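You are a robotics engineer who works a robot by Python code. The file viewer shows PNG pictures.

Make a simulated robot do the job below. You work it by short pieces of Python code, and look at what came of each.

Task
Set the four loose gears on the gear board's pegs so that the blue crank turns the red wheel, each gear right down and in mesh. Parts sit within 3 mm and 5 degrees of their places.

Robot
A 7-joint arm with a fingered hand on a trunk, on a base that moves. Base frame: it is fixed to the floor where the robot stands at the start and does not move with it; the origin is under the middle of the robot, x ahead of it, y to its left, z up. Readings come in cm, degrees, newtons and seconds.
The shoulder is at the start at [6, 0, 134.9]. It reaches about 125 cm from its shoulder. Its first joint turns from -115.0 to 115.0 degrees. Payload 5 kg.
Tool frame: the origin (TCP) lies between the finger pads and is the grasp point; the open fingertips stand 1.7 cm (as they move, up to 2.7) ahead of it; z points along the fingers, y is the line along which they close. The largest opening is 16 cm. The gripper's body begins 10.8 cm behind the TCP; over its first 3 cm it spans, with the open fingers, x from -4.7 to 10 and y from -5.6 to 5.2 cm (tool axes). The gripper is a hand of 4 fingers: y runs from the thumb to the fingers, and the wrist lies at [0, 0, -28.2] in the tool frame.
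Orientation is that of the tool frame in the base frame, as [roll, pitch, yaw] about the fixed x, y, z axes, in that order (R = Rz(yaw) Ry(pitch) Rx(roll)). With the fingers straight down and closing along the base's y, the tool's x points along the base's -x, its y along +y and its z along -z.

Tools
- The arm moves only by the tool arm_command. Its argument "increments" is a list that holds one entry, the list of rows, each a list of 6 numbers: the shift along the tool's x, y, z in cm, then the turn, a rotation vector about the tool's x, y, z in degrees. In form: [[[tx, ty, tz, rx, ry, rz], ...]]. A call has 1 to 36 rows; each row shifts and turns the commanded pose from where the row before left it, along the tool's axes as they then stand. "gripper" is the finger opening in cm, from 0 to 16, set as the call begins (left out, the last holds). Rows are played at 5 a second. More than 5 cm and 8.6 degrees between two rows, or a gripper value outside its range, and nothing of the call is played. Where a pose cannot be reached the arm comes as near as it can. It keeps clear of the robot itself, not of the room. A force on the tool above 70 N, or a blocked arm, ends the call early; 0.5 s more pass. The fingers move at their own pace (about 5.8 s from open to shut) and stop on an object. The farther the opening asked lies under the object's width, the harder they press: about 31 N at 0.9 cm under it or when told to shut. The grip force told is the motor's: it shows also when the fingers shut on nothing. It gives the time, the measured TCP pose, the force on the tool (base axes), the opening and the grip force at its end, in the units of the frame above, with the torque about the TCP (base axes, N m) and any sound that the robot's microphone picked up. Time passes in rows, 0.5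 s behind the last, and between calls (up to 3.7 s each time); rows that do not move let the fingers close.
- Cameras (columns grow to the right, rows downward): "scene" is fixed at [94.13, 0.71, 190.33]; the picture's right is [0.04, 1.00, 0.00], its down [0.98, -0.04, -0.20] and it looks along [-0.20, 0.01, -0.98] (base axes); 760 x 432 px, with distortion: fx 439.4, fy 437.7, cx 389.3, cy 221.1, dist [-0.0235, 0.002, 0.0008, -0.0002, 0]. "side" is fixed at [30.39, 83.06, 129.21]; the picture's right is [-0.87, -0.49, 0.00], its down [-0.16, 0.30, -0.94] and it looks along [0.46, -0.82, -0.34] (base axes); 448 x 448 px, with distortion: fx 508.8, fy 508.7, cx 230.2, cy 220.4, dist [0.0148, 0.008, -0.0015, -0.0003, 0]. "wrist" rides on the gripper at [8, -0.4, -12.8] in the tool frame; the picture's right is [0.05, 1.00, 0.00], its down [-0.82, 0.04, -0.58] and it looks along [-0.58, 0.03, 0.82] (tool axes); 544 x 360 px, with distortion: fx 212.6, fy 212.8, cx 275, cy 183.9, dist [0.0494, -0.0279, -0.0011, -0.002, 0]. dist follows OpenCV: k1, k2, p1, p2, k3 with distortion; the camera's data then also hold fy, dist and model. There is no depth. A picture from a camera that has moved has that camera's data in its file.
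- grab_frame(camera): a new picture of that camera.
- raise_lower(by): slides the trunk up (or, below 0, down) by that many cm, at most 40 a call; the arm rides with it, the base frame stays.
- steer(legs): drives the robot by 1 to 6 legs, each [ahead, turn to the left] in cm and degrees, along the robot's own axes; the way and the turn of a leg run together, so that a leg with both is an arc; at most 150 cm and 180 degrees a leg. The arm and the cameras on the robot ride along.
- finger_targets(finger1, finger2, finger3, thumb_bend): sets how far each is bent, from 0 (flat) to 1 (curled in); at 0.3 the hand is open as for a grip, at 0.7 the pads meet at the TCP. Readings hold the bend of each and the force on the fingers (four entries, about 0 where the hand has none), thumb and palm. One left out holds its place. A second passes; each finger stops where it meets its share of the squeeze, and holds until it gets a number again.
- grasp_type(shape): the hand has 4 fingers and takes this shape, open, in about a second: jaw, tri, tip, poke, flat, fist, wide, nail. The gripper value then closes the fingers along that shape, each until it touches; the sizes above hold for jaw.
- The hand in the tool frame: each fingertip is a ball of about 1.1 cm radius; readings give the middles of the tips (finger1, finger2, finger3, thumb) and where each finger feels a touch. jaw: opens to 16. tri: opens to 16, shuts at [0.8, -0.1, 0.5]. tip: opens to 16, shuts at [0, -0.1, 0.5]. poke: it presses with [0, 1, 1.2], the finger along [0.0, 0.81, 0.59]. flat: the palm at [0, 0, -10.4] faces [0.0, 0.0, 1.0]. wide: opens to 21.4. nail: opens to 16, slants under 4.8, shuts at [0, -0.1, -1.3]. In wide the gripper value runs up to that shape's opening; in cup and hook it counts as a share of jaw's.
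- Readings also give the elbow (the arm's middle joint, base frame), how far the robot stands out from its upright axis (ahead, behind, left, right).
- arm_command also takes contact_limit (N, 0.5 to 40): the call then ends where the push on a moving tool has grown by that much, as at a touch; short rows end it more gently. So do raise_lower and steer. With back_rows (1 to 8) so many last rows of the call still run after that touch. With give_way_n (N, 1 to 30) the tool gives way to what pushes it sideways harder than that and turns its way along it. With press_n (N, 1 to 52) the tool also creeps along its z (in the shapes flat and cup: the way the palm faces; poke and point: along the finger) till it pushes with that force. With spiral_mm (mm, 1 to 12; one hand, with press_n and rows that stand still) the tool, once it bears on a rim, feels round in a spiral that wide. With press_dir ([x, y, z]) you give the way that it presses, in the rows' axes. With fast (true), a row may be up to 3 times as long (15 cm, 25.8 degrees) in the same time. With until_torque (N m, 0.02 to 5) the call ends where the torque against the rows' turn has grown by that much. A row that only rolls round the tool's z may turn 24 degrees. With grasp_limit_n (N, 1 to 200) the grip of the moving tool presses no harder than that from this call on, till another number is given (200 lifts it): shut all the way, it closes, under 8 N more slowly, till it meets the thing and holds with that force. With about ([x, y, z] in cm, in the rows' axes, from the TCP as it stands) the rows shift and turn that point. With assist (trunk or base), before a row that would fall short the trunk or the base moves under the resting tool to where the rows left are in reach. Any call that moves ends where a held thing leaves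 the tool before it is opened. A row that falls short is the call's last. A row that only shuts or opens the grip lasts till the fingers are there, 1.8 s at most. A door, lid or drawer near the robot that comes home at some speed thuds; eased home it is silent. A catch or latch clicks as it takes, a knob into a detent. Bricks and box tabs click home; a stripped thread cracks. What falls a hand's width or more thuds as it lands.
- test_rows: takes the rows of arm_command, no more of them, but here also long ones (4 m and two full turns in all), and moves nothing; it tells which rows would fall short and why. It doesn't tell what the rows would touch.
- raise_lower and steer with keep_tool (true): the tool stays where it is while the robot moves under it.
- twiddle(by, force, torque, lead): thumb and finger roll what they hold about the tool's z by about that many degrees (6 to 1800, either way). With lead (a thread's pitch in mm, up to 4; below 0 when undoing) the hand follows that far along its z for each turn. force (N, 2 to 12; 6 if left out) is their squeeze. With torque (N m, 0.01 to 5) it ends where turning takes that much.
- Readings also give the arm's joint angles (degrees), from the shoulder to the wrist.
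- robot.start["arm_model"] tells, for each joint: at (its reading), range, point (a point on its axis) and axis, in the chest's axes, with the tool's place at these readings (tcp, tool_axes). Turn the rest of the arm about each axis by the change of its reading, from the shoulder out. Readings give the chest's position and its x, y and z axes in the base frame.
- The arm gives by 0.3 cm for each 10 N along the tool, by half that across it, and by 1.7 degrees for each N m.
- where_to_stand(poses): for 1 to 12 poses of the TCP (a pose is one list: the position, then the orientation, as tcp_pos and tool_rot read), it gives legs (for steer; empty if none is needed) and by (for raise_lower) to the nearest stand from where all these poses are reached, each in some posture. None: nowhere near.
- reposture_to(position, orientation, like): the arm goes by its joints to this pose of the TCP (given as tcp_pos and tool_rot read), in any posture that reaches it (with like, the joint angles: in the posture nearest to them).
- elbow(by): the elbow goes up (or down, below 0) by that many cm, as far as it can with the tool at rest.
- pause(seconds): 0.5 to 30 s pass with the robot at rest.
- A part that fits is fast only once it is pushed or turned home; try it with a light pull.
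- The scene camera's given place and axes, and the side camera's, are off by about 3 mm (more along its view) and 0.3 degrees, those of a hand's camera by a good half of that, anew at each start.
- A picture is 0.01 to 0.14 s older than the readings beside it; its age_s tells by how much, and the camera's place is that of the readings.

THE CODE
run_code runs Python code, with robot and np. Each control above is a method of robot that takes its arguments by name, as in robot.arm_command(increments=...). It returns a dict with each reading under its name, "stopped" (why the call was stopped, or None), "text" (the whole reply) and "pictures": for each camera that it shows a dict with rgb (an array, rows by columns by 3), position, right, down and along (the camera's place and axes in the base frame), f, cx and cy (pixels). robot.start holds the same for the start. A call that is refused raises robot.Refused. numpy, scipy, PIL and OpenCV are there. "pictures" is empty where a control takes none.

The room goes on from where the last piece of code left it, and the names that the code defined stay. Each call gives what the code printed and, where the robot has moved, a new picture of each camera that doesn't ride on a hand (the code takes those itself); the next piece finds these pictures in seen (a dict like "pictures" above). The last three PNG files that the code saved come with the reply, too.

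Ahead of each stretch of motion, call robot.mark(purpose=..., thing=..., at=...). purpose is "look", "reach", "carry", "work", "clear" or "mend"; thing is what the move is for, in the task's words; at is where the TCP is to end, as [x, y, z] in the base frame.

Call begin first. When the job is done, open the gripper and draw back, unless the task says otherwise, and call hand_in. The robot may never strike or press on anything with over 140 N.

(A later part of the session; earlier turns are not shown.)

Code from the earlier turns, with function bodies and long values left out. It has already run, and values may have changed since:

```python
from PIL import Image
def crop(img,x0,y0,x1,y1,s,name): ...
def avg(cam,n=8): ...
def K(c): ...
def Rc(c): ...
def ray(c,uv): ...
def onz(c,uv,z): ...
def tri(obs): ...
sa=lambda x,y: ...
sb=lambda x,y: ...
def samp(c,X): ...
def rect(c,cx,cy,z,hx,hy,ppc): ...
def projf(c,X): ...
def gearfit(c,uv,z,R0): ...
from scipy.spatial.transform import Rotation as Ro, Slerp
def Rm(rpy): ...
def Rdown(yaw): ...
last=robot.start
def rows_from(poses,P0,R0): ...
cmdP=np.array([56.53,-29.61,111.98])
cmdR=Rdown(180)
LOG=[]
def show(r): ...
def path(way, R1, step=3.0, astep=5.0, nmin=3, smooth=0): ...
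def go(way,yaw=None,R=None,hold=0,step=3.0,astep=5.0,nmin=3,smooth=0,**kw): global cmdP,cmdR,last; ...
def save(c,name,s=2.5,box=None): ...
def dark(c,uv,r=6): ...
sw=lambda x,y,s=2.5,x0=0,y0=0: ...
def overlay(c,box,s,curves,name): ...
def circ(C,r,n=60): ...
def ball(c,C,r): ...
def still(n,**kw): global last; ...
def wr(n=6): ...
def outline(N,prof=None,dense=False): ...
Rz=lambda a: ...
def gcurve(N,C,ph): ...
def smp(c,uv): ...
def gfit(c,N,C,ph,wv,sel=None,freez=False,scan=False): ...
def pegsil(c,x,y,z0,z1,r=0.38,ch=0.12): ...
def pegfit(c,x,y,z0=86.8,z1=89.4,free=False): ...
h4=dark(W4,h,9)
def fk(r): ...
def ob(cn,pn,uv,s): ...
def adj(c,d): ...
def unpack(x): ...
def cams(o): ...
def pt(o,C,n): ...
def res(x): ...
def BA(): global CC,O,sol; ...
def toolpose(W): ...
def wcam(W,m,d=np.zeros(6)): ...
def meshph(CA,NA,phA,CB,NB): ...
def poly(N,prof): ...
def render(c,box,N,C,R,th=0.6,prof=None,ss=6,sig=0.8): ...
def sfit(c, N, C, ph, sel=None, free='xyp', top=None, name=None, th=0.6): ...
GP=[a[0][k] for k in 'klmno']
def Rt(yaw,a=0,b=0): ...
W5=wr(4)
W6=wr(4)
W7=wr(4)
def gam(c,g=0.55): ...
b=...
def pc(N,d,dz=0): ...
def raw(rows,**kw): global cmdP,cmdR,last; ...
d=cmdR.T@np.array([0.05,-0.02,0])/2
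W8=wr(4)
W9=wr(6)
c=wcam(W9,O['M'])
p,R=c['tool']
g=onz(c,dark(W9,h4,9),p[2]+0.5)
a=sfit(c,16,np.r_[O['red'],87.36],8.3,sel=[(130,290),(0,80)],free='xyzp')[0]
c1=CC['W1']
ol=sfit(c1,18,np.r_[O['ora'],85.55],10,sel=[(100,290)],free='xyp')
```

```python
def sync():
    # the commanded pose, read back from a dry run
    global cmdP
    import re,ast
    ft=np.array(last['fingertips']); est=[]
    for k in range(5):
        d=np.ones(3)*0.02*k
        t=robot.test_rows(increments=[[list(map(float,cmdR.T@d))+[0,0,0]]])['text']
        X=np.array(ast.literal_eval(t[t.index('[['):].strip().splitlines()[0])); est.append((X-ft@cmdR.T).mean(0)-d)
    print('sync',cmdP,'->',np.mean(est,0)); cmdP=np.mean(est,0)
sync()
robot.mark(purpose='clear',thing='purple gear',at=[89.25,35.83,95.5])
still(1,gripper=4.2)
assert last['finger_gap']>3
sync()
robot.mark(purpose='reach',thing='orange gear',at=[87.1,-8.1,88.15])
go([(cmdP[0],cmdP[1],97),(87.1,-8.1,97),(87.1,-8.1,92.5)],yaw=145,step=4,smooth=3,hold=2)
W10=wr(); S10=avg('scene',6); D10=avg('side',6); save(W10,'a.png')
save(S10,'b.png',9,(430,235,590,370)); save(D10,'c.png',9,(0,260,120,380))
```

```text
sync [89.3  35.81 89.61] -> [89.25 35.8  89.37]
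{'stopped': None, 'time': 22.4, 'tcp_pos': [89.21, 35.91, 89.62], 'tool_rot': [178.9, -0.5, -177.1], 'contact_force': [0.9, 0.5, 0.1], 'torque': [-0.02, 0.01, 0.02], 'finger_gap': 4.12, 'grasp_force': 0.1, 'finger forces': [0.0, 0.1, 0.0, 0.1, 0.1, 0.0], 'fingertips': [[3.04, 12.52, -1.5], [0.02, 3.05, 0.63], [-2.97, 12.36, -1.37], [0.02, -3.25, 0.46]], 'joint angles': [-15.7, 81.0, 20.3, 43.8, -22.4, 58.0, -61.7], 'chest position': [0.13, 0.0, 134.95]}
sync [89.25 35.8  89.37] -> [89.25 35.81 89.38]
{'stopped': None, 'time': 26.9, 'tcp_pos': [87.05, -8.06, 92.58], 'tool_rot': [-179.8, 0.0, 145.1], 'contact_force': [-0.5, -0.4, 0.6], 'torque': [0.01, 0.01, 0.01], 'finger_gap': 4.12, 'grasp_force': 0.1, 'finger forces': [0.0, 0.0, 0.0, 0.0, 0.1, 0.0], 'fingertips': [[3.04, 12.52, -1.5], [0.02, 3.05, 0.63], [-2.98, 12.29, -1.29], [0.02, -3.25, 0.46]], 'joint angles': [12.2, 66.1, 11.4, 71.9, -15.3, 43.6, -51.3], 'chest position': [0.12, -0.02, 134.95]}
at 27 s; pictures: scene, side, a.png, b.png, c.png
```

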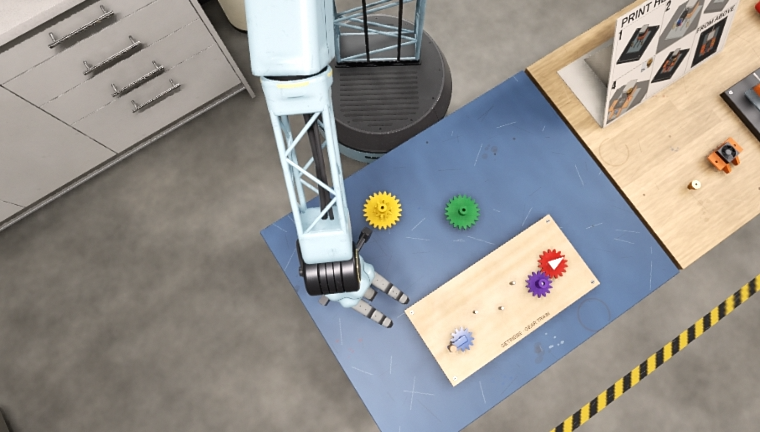

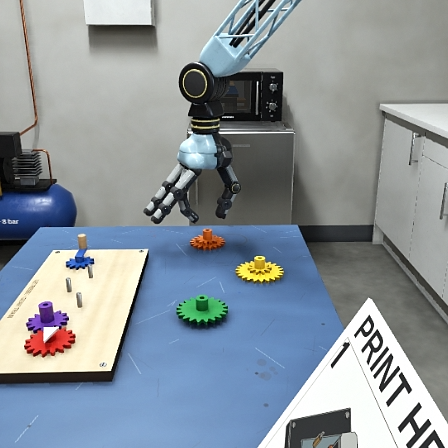

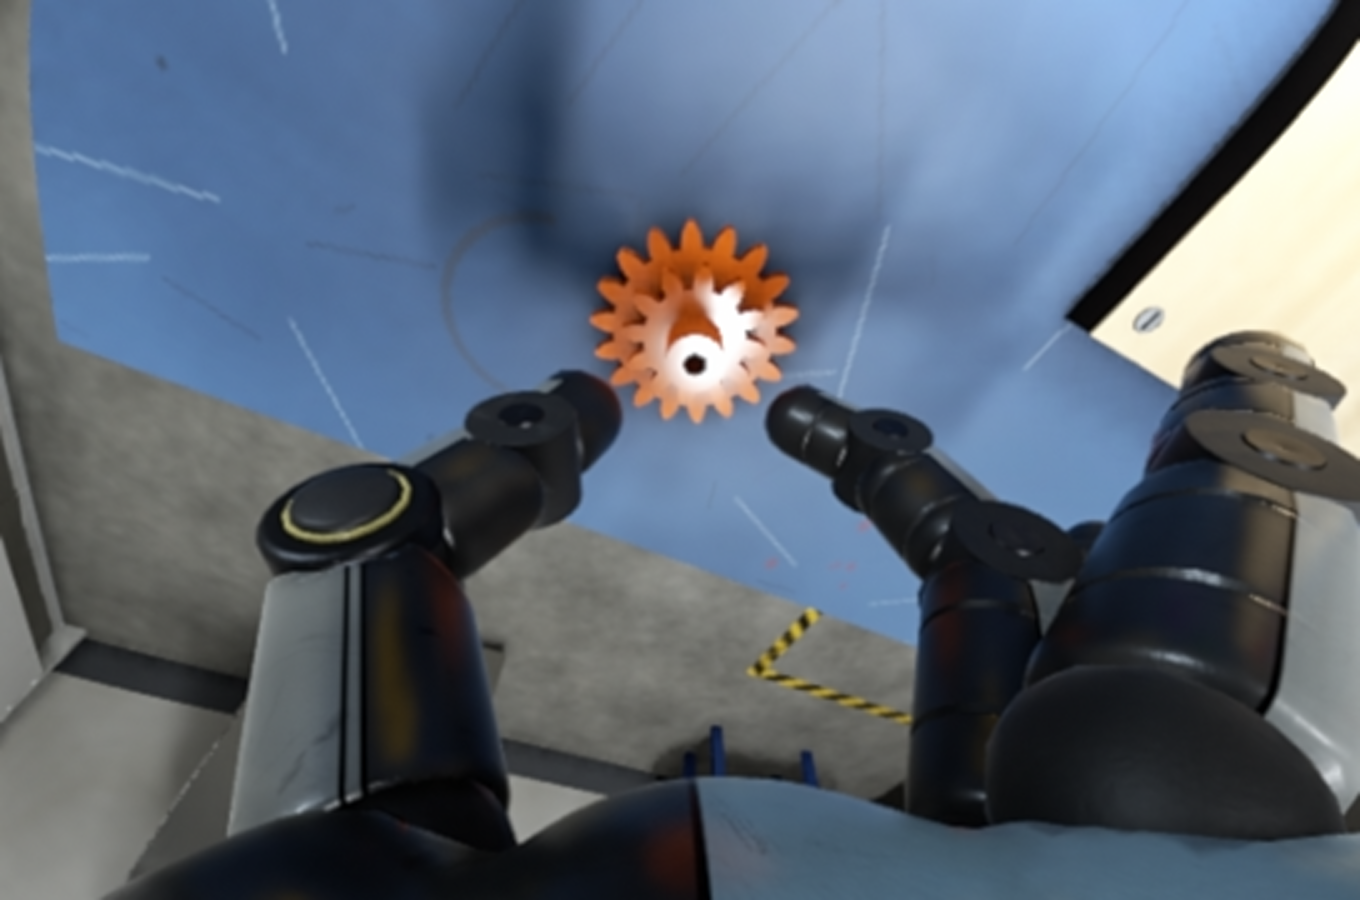

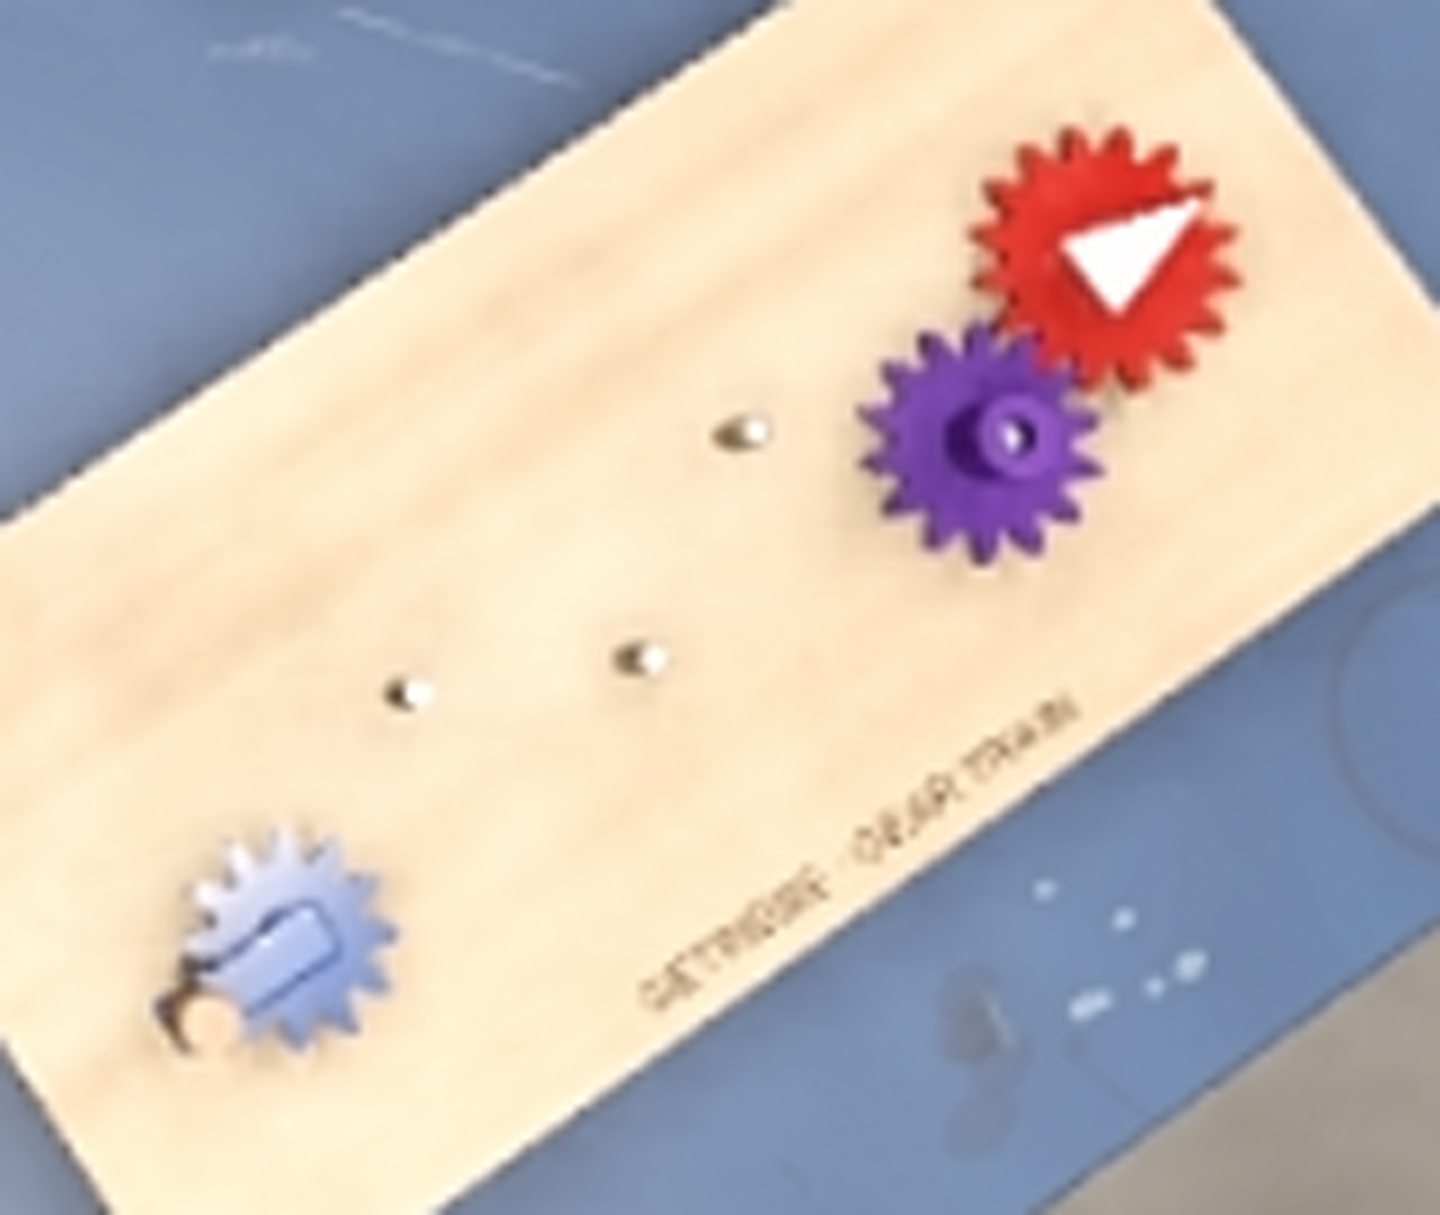

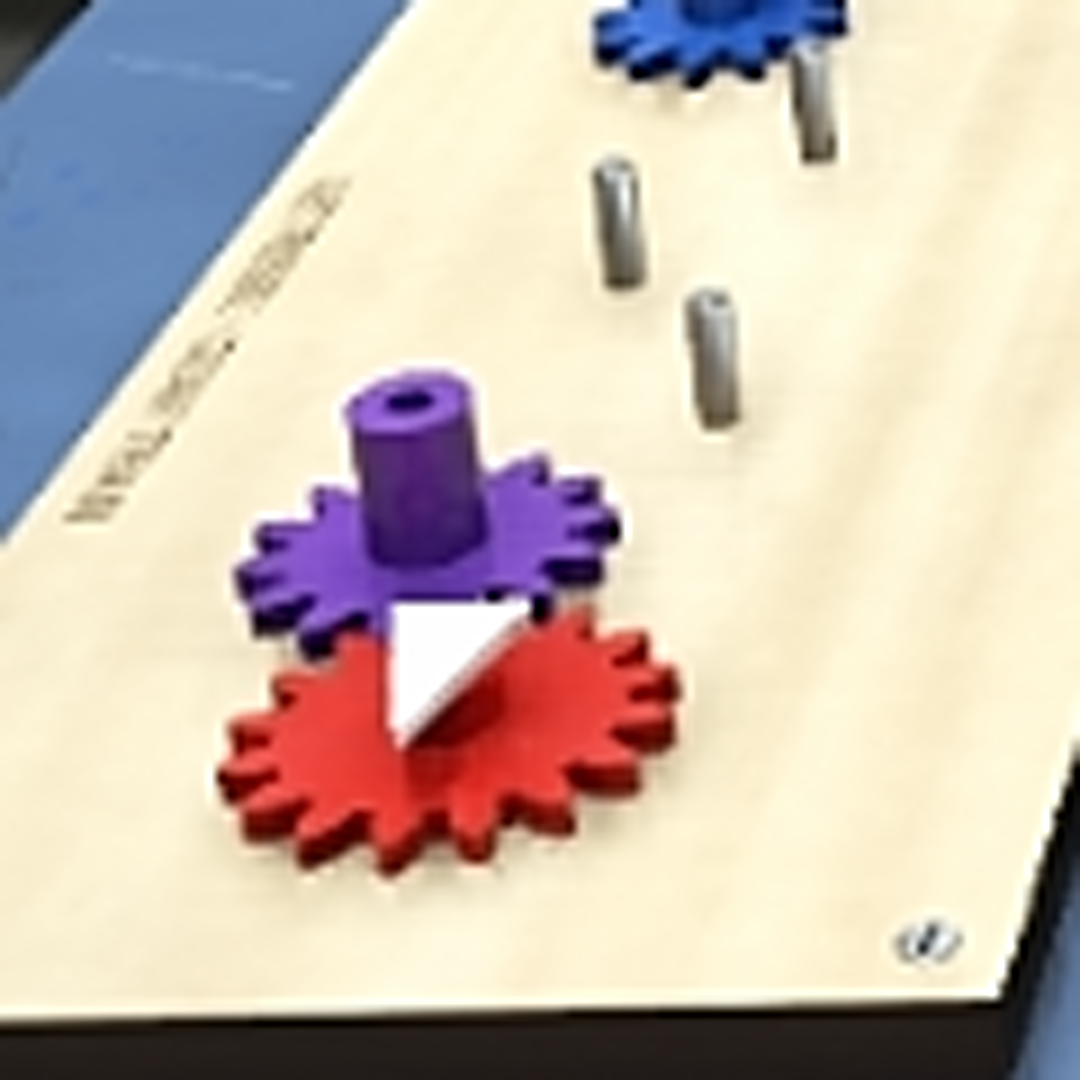

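```python
c=wcam(W10,O['M']); h10=dark(W10,sw(694,364),7); print('ora hole',onz(c,h10,88.45), c['tool'][0])
ol=sfit(c,18,(87.15,-8.1,85.55),10,sel=[(20,260)],free='xyzp');print(ol)
ou=sfit(c,12,(87.15,-8.1,86.3),21,sel=[(125,290)],free='xyzp',name='a.png');print(ou)
print(sfit(c,12,(ol[0]['x'],ol[0]['y'],ol[0]['z']+.8),21,sel=[(125,290)],free='zp'))
cs=adj(S10,O['S']); cd=adj(D10,O['D'])
pu=sfit(cs,14,np.r_[O['p4'],87.25],22,sel=[(180,100)],free='xyp');print('pur',pu)
print('red',sfit(cs,16,np.r_[O['red'],87.3],8.5,sel=[(0,100),(135,290)],free='xyp'),sfit(CC['S'],16,np.r_[O['red'],87.3],8.5,sel=[(0,100),(135,290)],free='xyp'))
bl=sfit(cs,12,(101.2,17.0,87.3),0,sel=[(340,200)],free='xyp',name='b.png');print('blu S',bl)
print('blu W1',sfit(CC['W1'],12,(101.2,17.0,87.3),0,sel=[(60,260)],free='xyp'))
print('blu D',sfit(cd,12,(101.2,17.0,87.3),0,sel=[(0,130),(190,260)],free='xyp'))
for k,N,z,ph in [('yel',22,85.55,6.4),('gre',20,86.35,5.6),('ora',18,85.55,10),('pur',14,85.55,21)]: print(k,sfit(CC['S'],N,np.r_[O[k],z],ph))
print('gre W1',sfit(CC['W1'],20,np.r_[O['gre'],86.35],5.6,sel=[(240,90)],free='xyzp'))
print('pur hub',tri([(cs,sw(1015,437,9,430,235)),(cd,sw(409,401,9,0,260))]))
```

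```text
ora hole [87.1  -8.1  88.45] [87.14 -8.07 92.5 ]
({'x': 86.997, 'y': -8.029, 'z': 85.964, 'p': 10.077, 'a': 0.0, 'b': 0.0}, 0.352)
({'x': 87.134, 'y': -8.104, 'z': 86.297, 'p': 19.504, 'a': 0.0, 'b': 0.0}, 0.576)
({'x': 86.997, 'y': -8.029, 'z': 86.746, 'p': 18.902, 'a': 0.0, 'b': 0.0}, 0.688)
pur ({'x': 89.445, 'y': 35.967, 'z': 87.25, 'p': 21.553, 'a': 0.0, 'b': 0.0}, 0.269)
red ({'x': 84.785, 'y': 39.66, 'z': 87.3, 'p': 9.184, 'a': 0.0, 'b': 0.0}, 0.235) ({'x': 84.806, 'y': 39.678, 'z': 87.3, 'p': 8.634, 'a': 0.0, 'b': 0.0}, 0.231)
blu S ({'x': 101.305, 'y': 17.078, 'z': 87.3, 'p': 1.534, 'a': 0.0, 'b': 0.0}, 0.08)
blu W1 ({'x': 101.608, 'y': 17.133, 'z': 87.3, 'p': 0.604, 'a': 0.0, 'b': 0.0}, 0.31)
blu D ({'x': 101.544, 'y': 16.844, 'z': 87.3, 'p': 1.185, 'a': 0.0, 'b': 0.0}, 1.762)
yel ({'x': 70.045, 'y': -0.062, 'z': 85.55, 'p': 6.269, 'a': 0.0, 'b': 0.0}, 0.76)
gre ({'x': 71.342, 'y': 19.266, 'z': 86.35, 'p': 5.615, 'a': 0.0, 'b': 0.0}, 0.178)
ora ({'x': 87.151, 'y': -8.089, 'z': 85.55, 'p': 10.149, 'a': 0.0, 'b': 0.0}, 0.325)
pur ({'x': 80.583, 'y': 8.452, 'z': 85.55, 'p': 21.49, 'a': 0.0, 'b': 0.0}, 0.05)
gre W1 ({'x': 71.306, 'y': 19.222, 'z': 86.512, 'p': 5.587, 'a': 0.0, 'b': 0.0}, 0.252)
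pur hub (array([89.57, 35.8 , 90.11]), [array([0.2, 0.2]), array([0.4, 0. ])])
at 27 s; pictures: a.png, b.png
```

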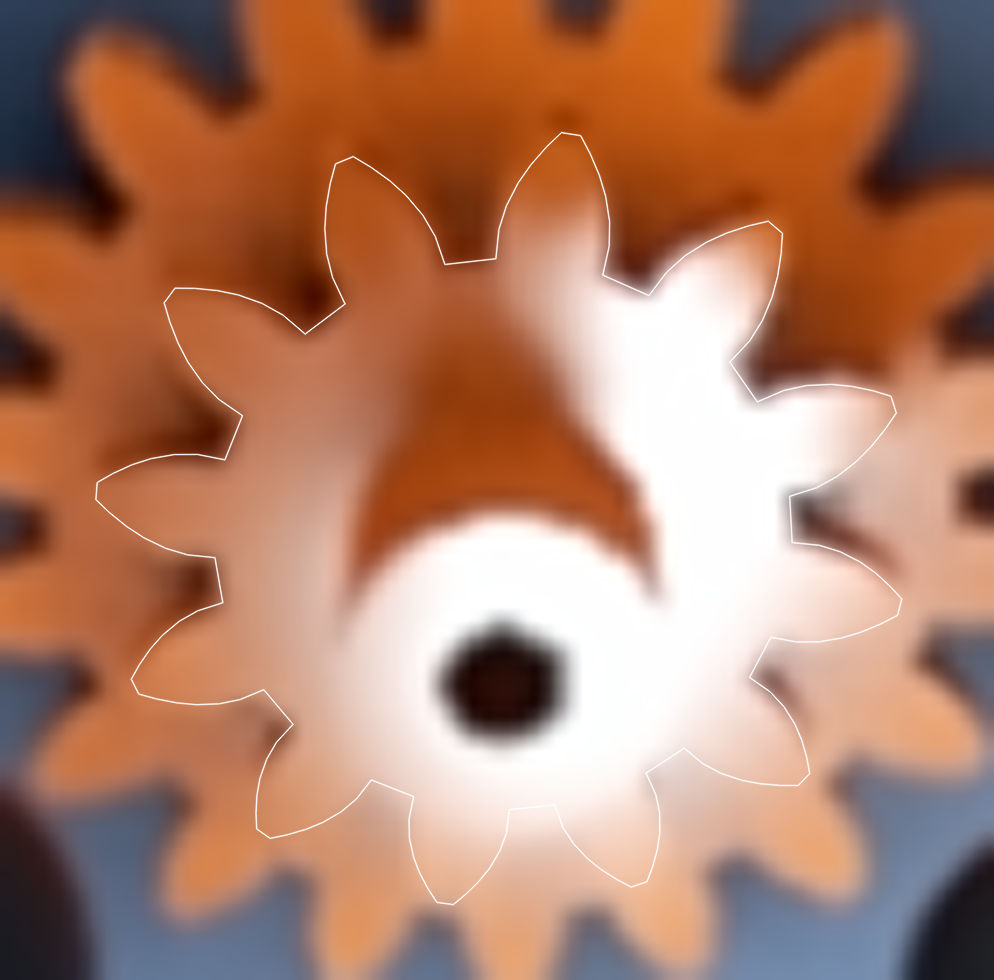

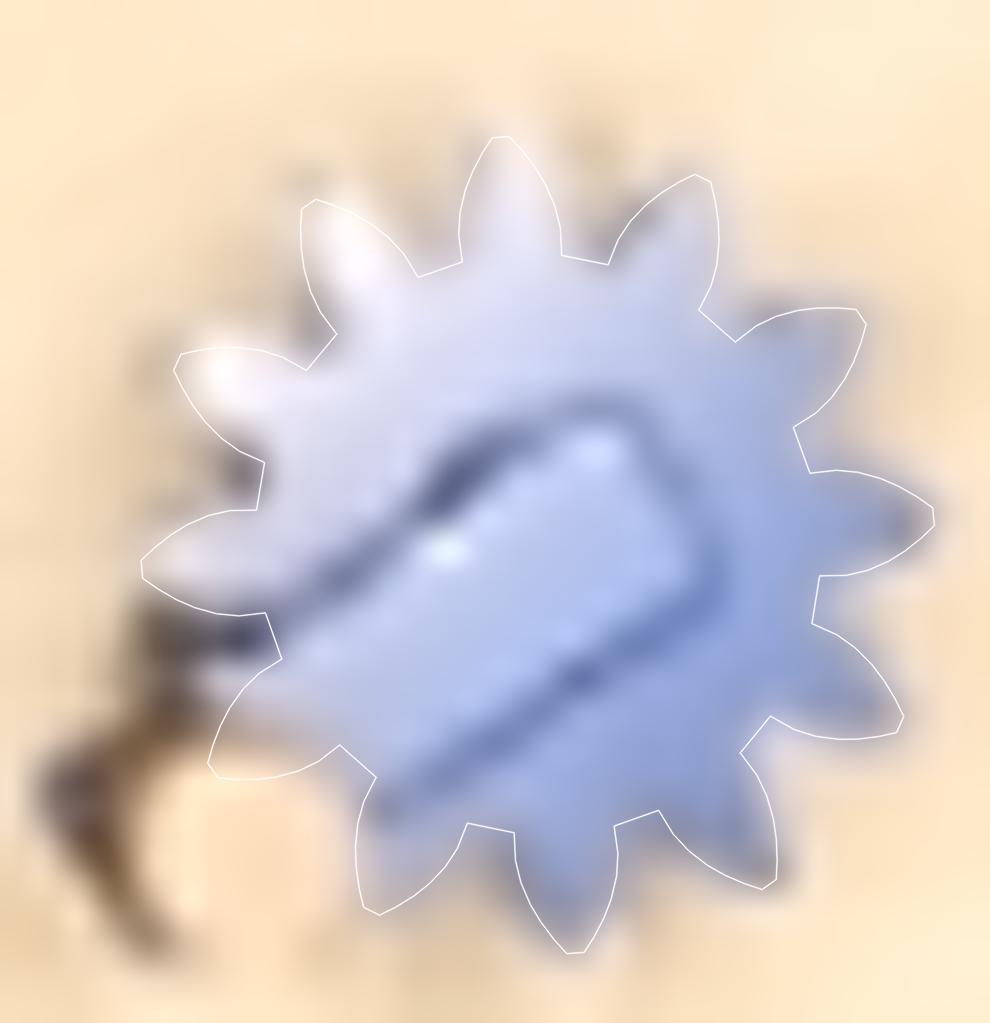

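```python
BLU=np.array([101.25,17.08])
wrap=lambda x,p:(x+p/2)%p-p/2
o_w=meshph(O['p4'],14,21.55,O['p3'],18); do=wrap(o_w-10.1,20)
y_w=meshph(BLU,12,1.3,O['p1'],22); dy=wrap(y_w-6.35,360/22)
print(o_w,do,y_w,dy,np.linalg.norm(BLU-O['p1']))
for ph in (26,29.3,32.6): print(sfit(CC['S'],10,np.r_[O['yel'],86.35],ph,free='p'),sfit(CC['D'],10,np.r_[O['yel'],86.35],ph,free='xyp',sel=[(0,230)]))
for i in (-2,-1,0,1):
    g_o=meshph(O['p3'],12,20.1+do+20*i,O['p2'],20)
    print('orange turn',round(do+20*i,1),'green',round(g_o,1))
    for yu in (29.26,32.53):
        print('   ',[(round(float(dy+j*360/22),1),round(float(np.radians(wrap(meshph(O['p1'],10,yu+dy+j*360/22,O['p2'],20)-g_o,18))*40),1)) for j in range(-3,4)])
```

```text
6.618950756663622 -3.4810492433363773 11.99105520186519 5.641055201865191 6.814673156897038
({'x': 70.053, 'y': -0.038, 'z': 86.35, 'p': 28.006, 'a': 0.0, 'b': 0.0}, 0.178) ({'x': 70.093, 'y': -0.216, 'z': 86.35, 'p': 28.417, 'a': 0.0, 'b': 0.0}, 2.027)
({'x': 70.053, 'y': -0.038, 'z': 86.35, 'p': 30.866, 'a': 0.0, 'b': 0.0}, 0.177) ({'x': 70.121, 'y': -0.146, 'z': 86.35, 'p': 29.654, 'a': 0.0, 'b': 0.0}, 2.033)
({'x': 70.053, 'y': -0.038, 'z': 86.35, 'p': 32.506, 'a': 0.0, 'b': 0.0}, 0.178) ({'x': 70.144, 'y': -0.21, 'z': 86.35, 'p': 29.611, 'a': 0.0, 'b': 0.0}, 2.022)
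orange turn -43.5 green 12.5
    [(-43.4, 2.3), (-27.1, -3.4), (-10.7, 3.4), (5.6, -2.3), (22.0, 4.6), (38.4, -1.2), (54.7, 5.7)]
    [(-43.4, 1.1), (-27.1, -4.6), (-10.7, 2.3), (5.6, -3.4), (22.0, 3.4), (38.4, -2.3), (54.7, 4.6)]
orange turn -23.5 green 0.5
    [(-43.4, -1.9), (-27.1, 4.9), (-10.7, -0.8), (5.6, 6.1), (22.0, 0.4), (38.4, -5.3), (54.7, 1.5)]
    [(-43.4, -3.1), (-27.1, 3.8), (-10.7, -1.9), (5.6, 4.9), (22.0, -0.8), (38.4, 6.1), (54.7, 0.4)]
orange turn -3.5 green 6.5
    [(-43.4, -6.1), (-27.1, 0.8), (-10.7, -5.0), (5.6, 1.9), (22.0, -3.8), (38.4, 3.0), (54.7, -2.7)]
    [(-43.4, 5.3), (-27.1, -0.4), (-10.7, -6.1), (5.6, 0.8), (22.0, -5.0), (38.4, 1.9), (54.7, -3.8)]
orange turn 16.5 green 12.5
    [(-43.4, 2.3), (-27.1, -3.4), (-10.7, 3.4), (5.6, -2.3), (22.0, 4.6), (38.4, -1.2), (54.7, 5.7)]
    [(-43.4, 1.1), (-27.1, -4.6), (-10.7, 2.3), (5.6, -3.4), (22.0, 3.4), (38.4, -2.3), (54.7, 4.6)]
at 27 s; pictures: none, as the robot has not moved
```

```python
t=np.array([87.12,-8.1,88.18])-cmdR@np.array([-0.06,0,0])-np.array([0.03,0.02,0])
robot.mark(purpose='reach',thing='orange gear',at=list(t))
go([t],step=1.8,gripper=3.4,hold=1)
W11=wr(4)
still(2,gripper=0.8,grasp_limit_n=20); print(last.get('touch'))
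W12=wr(4)
save(W11,'a.png',6,(190,90,370,220));save(W12,'b.png',6,(190,90,370,220))
print(dark(W11,(278,173),9),dark(W12,(278,173),9))
```

```text
{'stopped': None, 'time': 28.4, 'tcp_pos': [87.03, -8.09, 88.11], 'tool_rot': [-179.9, 0.0, 145.1], 'contact_force': [-0.1, -0.6, 1.3], 'torque': [0.02, -0.03, 0.0], 'finger_gap': 3.32, 'grasp_force': 0.0, 'finger forces': [0.0, 1.3, 0.0, 0.0, 0.0, 0.0], 'fingertips': [[2.98, 12.2, -1.24], [-0.04, 2.72, 0.61], [-3.0, 12.56, -1.54], [-0.04, -2.89, 0.48]], 'joint angles': [11.9, 69.7, 10.9, 70.3, -15.7, 41.5, -51.2], 'chest position': [0.12, -0.03, 134.95]}
{'stopped': None, 'time': 29.9, 'tcp_pos': [86.96, -8.1, 88.17], 'tool_rot': [-179.8, 0.0, 145.1], 'contact_force': [0.4, 0.0, 0.5], 'torque': [-0.02, 0.0, 0.0], 'finger_gap': 2.22, 'grasp_force': 20.6, 'finger forces': [0.0, 22.0, 0.0, 0.0, 17.0, 0.1], 'fingertips': [[2.94, 10.58, -0.14], [-0.02, 1.8, 0.42], [-2.98, 10.59, -0.13], [-0.04, -2.44, 0.44]], 'joint angles': [11.8, 69.9, 10.9, 70.2, -15.7, 41.5, -51.2], 'chest position': [0.13, -0.03, 134.94]}
[None, [0.07, 1.17, 0.79], None, [0.1, -2.72, 1.92]]
[279.96 173.43] [277.22 174.39]
at 30 s; pictures: scene, side, a.png, b.png
```

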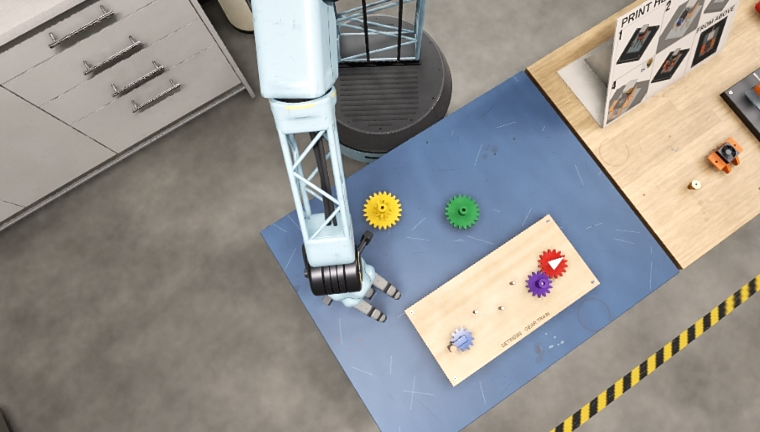

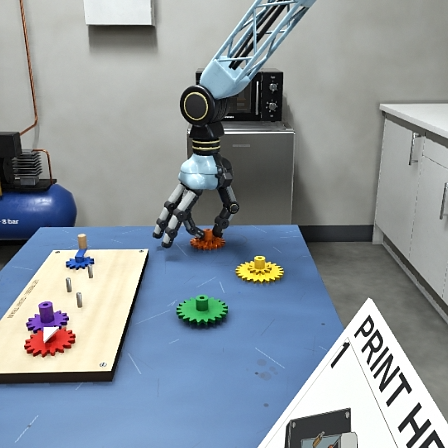

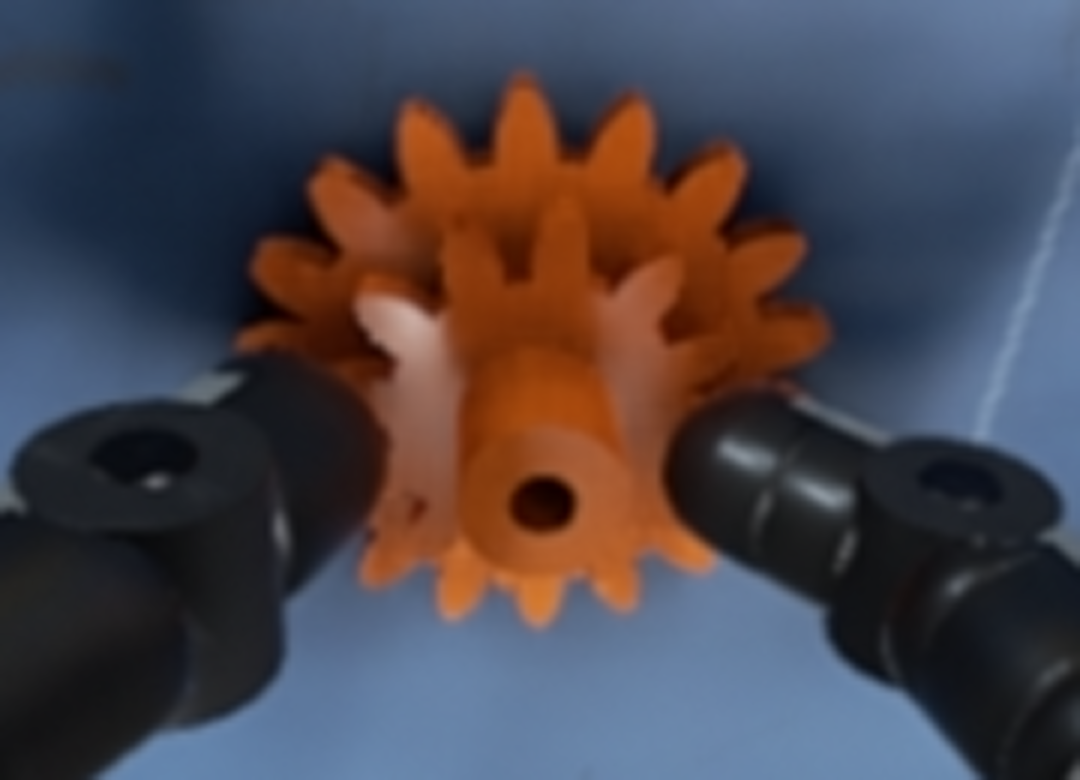

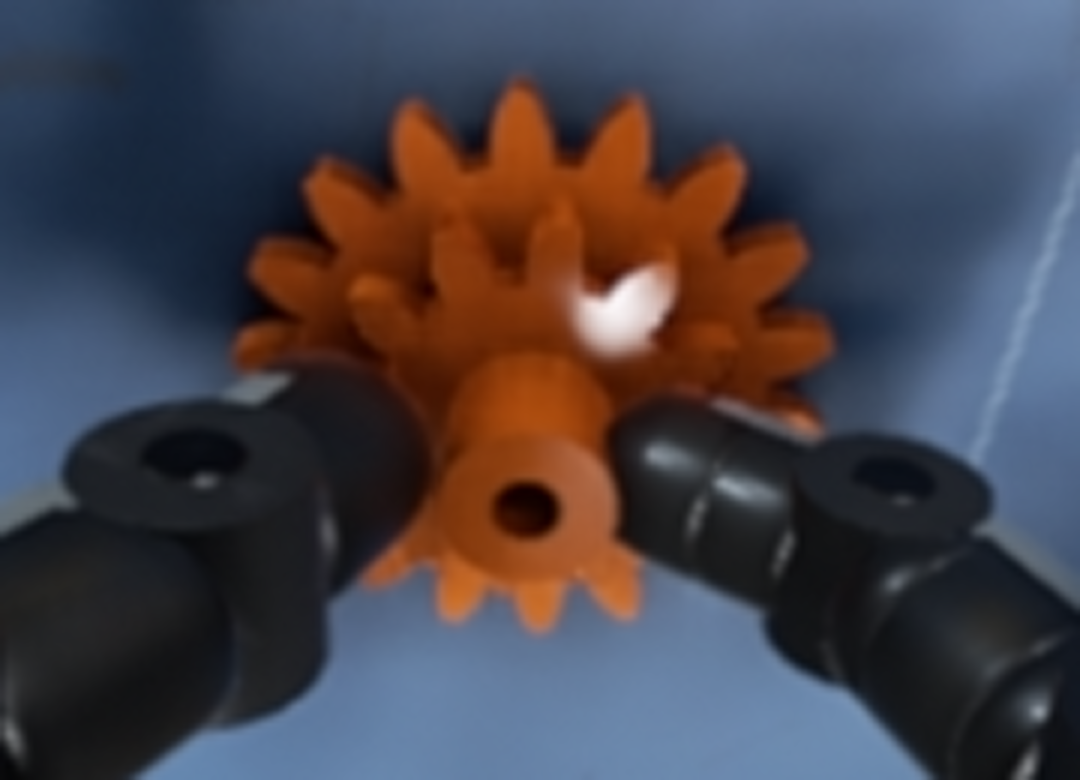

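```python
t=cmdP+[0.03,0,0.29]
robot.mark(purpose='mend',thing='orange gear',at=list(t))
still(1,gripper=3.0)
go([t],nmin=2)
W11=wr(4)
still(2,gripper=0.8,grasp_limit_n=20); print(last.get('touch'))
W12=wr(4)
save(W11,'a.png',6,(190,90,370,220));save(W12,'b.png',6,(190,90,370,220))
print(dark(W11,(278,171),9),dark(W12,(278,171),9))
```

```text
{'stopped': None, 'time': 31.2, 'tcp_pos': [87.04, -8.08, 88.24], 'tool_rot': [-179.9, 0.0, 145.1], 'contact_force': [0.0, 0.8, 2.9], 'torque': [0.02, -0.03, 0.03], 'finger_gap': 3.14, 'grasp_force': 0.1, 'finger forces': [0.0, 2.4, 0.0, 0.0, 0.0, 0.1], 'fingertips': [[3.08, 12.47, -1.53], [0.03, 2.71, 0.59], [-3.02, 12.48, -1.54], [-0.04, -2.78, 0.48]], 'joint angles': [11.9, 69.8, 10.9, 70.3, -15.6, 41.5, -51.2], 'chest position': [0.11, -0.03, 134.95]}
{'stopped': None, 'time': 32.1, 'tcp_pos': [87.15, -8.01, 88.49], 'tool_rot': [-179.9, 0.0, 145.1], 'contact_force': [-0.1, 0.0, -0.7], 'torque': [0.0, -0.01, 0.01], 'finger_gap': 3.01, 'grasp_force': 0.1, 'finger forces': [0.0, 0.0, 0.0, 0.0, 0.1, 0.0], 'fingertips': [[3.0, 12.27, -1.2], [0.03, 2.67, 0.66], [-3.02, 12.48, -1.54], [-0.04, -2.78, 0.48]], 'joint angles': [11.9, 69.5, 10.9, 70.4, -15.6, 41.7, -51.2], 'chest position': [0.13, -0.03, 134.94]}
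{'stopped': None, 'time': 33.6, 'tcp_pos': [87.17, -8.02, 88.44], 'tool_rot': [-179.8, 0.0, 145.1], 'contact_force': [-0.3, 0.8, -0.1], 'torque': [-0.04, -0.05, 0.0], 'finger_gap': 1.75, 'grasp_force': 20.0, 'finger forces': [0.0, 16.9, 0.1, 0.0, 16.9, 0.1], 'fingertips': [[2.99, 10.86, -0.19], [-0.02, 1.71, 0.52], [-3.01, 10.91, -0.29], [-0.07, -1.91, 0.3]], 'joint angles': [11.8, 69.6, 10.9, 70.3, -15.6, 41.7, -51.2], 'chest position': [0.13, -0.03, 134.95]}
[None, [0.0, 1.04, 0.53], None, [0.03, -1.01, 0.43]]
[277.93 171.16] [277.84 172.1 ]
at 34 s; pictures: scene, side, a.png, b.png
```

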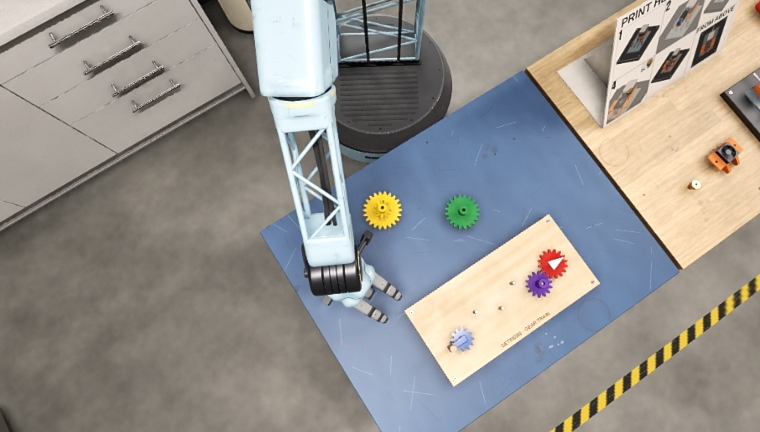

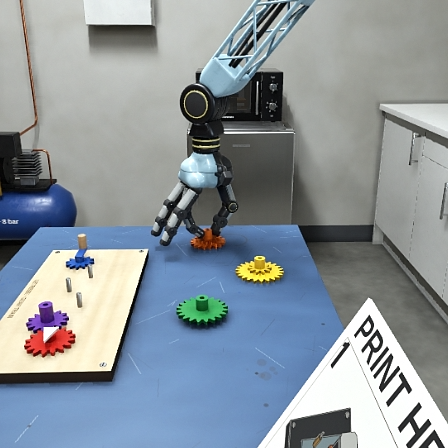

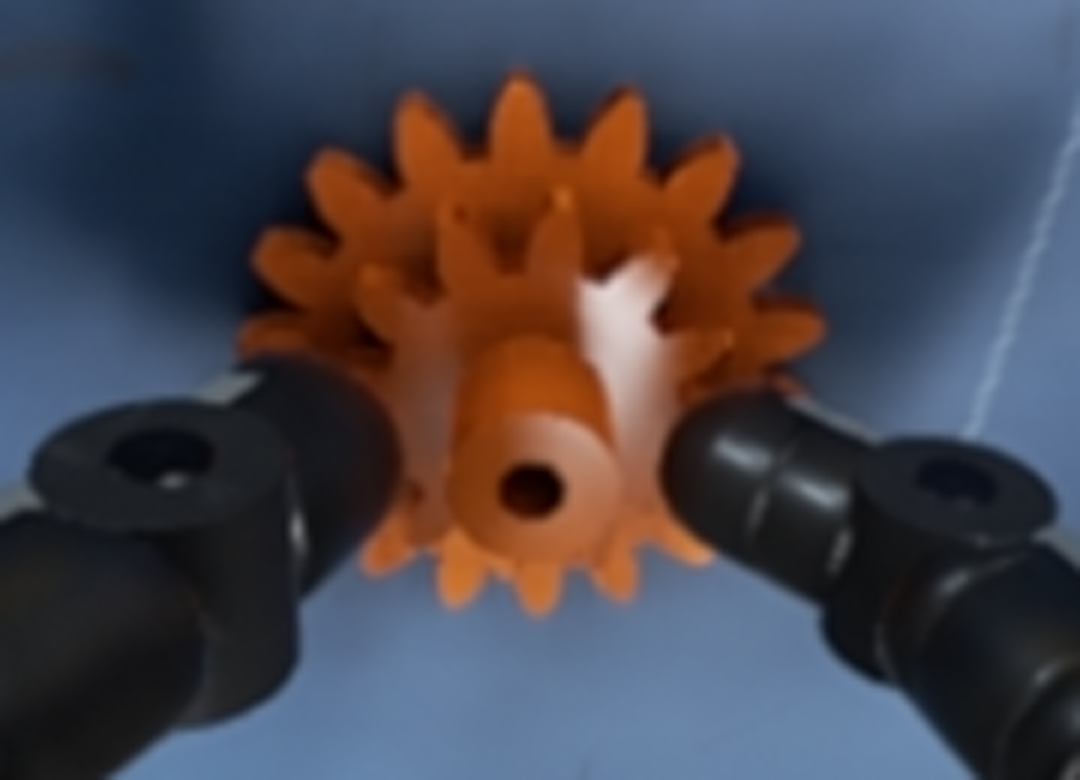

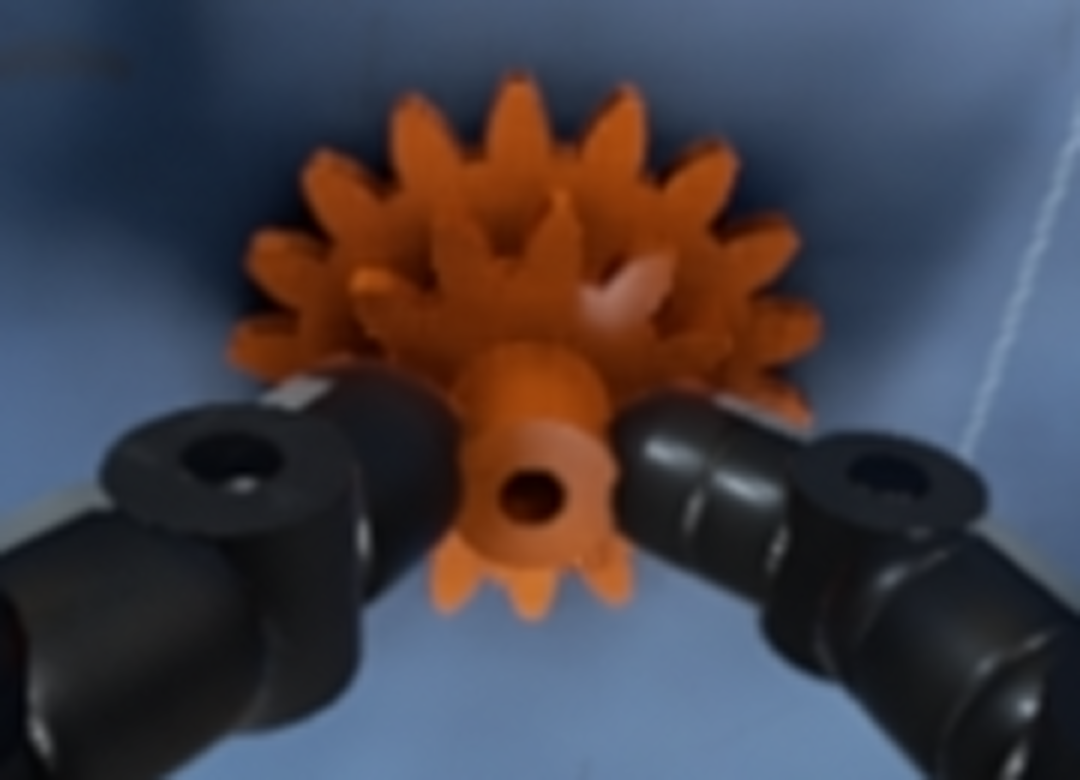

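```python
robot.mark(purpose='carry',thing='orange gear',at=[89.05,29.45,90.0])
go([(cmdP[0],cmdP[1],95.5),(88.8,25.0,95.5)],yaw=143,step=3.8,smooth=3,hold=2)
W13=wr(); D13=avg('side',4); save(W13,'a.png')
h13=dark(W13,(278,172),9);print(h13)
for W,dz in ((W11,0.0),(W12,0.1),(W13,0.1)):
    c=wcam(W,O['M']); p,R=c['tool']; g=onz(c,dark(W,(278,172),9),p[2]+dz); print('tool',p,'hole',g,R.T@(g-p))
    print(sfit(c,18,g-[0,0,2.75],9,sel=[(65,230),(305,350)],free='xyzp',top=g,name='b.png'))
print('p3',pegfit(c,89.1,29.44,z0=86.7,free=True),pegfit(c,89.1,29.44,z0=86.7,z1=89.4))
print('pur',sfit(c,14,np.r_[O['p4'],87.35],21.5,sel=[(180,100)],free='xyp'))
print('red',sfit(c,16,np.r_[O['red'],87.35],9,sel=[(0,80),(135,290)],free='xyp'))
```

```text
{'stopped': None, 'time': 37.4, 'tcp_pos': [88.76, 25.07, 95.46], 'tool_rot': [180.0, -0.2, 142.9], 'contact_force': [-0.3, -0.5, -0.1], 'torque': [-0.02, -0.01, 0.01], 'finger_gap': 1.75, 'grasp_force': 19.6, 'finger forces': [0.0, 16.7, 0.1, 0.0, 16.8, 0.0], 'fingertips': [[3.01, 9.49, 0.52], [-0.02, 1.71, 0.52], [-2.97, 9.32, 0.37], [-0.07, -1.91, 0.3]], 'joint angles': [-11.7, 68.7, 10.5, 60.8, -12.3, 51.5, -29.7], 'chest position': [0.13, -0.01, 134.95]}
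[278.58 172.28]
tool [87.11 -7.97 88.5 ] hole [87.14 -8.03 88.5 ] [-0.05 -0.03  0.  ]
({'x': 87.115, 'y': -7.992, 'z': 85.912, 'p': 10.42, 'a': 0.867, 'b': 0.59}, 0.46)
tool [87.13 -7.98 88.45] hole [87.17 -8.05 88.55] [-0.07 -0.04 -0.1 ]
({'x': 87.088, 'y': -8.052, 'z': 85.981, 'p': 9.825, 'a': 0.075, 'b': 1.755}, 0.509)
tool [88.71 25.12 95.52] hole [88.79 25.08 95.62] [-0.08  0.02 -0.1 ]
({'x': 88.773, 'y': 24.994, 'z': 92.812, 'p': 7.425, 'a': -1.836, 'b': 0.285}, 0.672)
p3 [88.96 29.42 89.24  0.37] [88.91 29.41]
pur ({'x': 89.422, 'y': 35.901, 'z': 87.35, 'p': 21.753, 'a': 0.0, 'b': 0.0}, 0.232)
red ({'x': 84.738, 'y': 39.681, 'z': 87.35, 'p': 8.961, 'a': 0.0, 'b': 0.0}, 0.151)
at 37 s; pictures: scene, side, a.png, b.png
```

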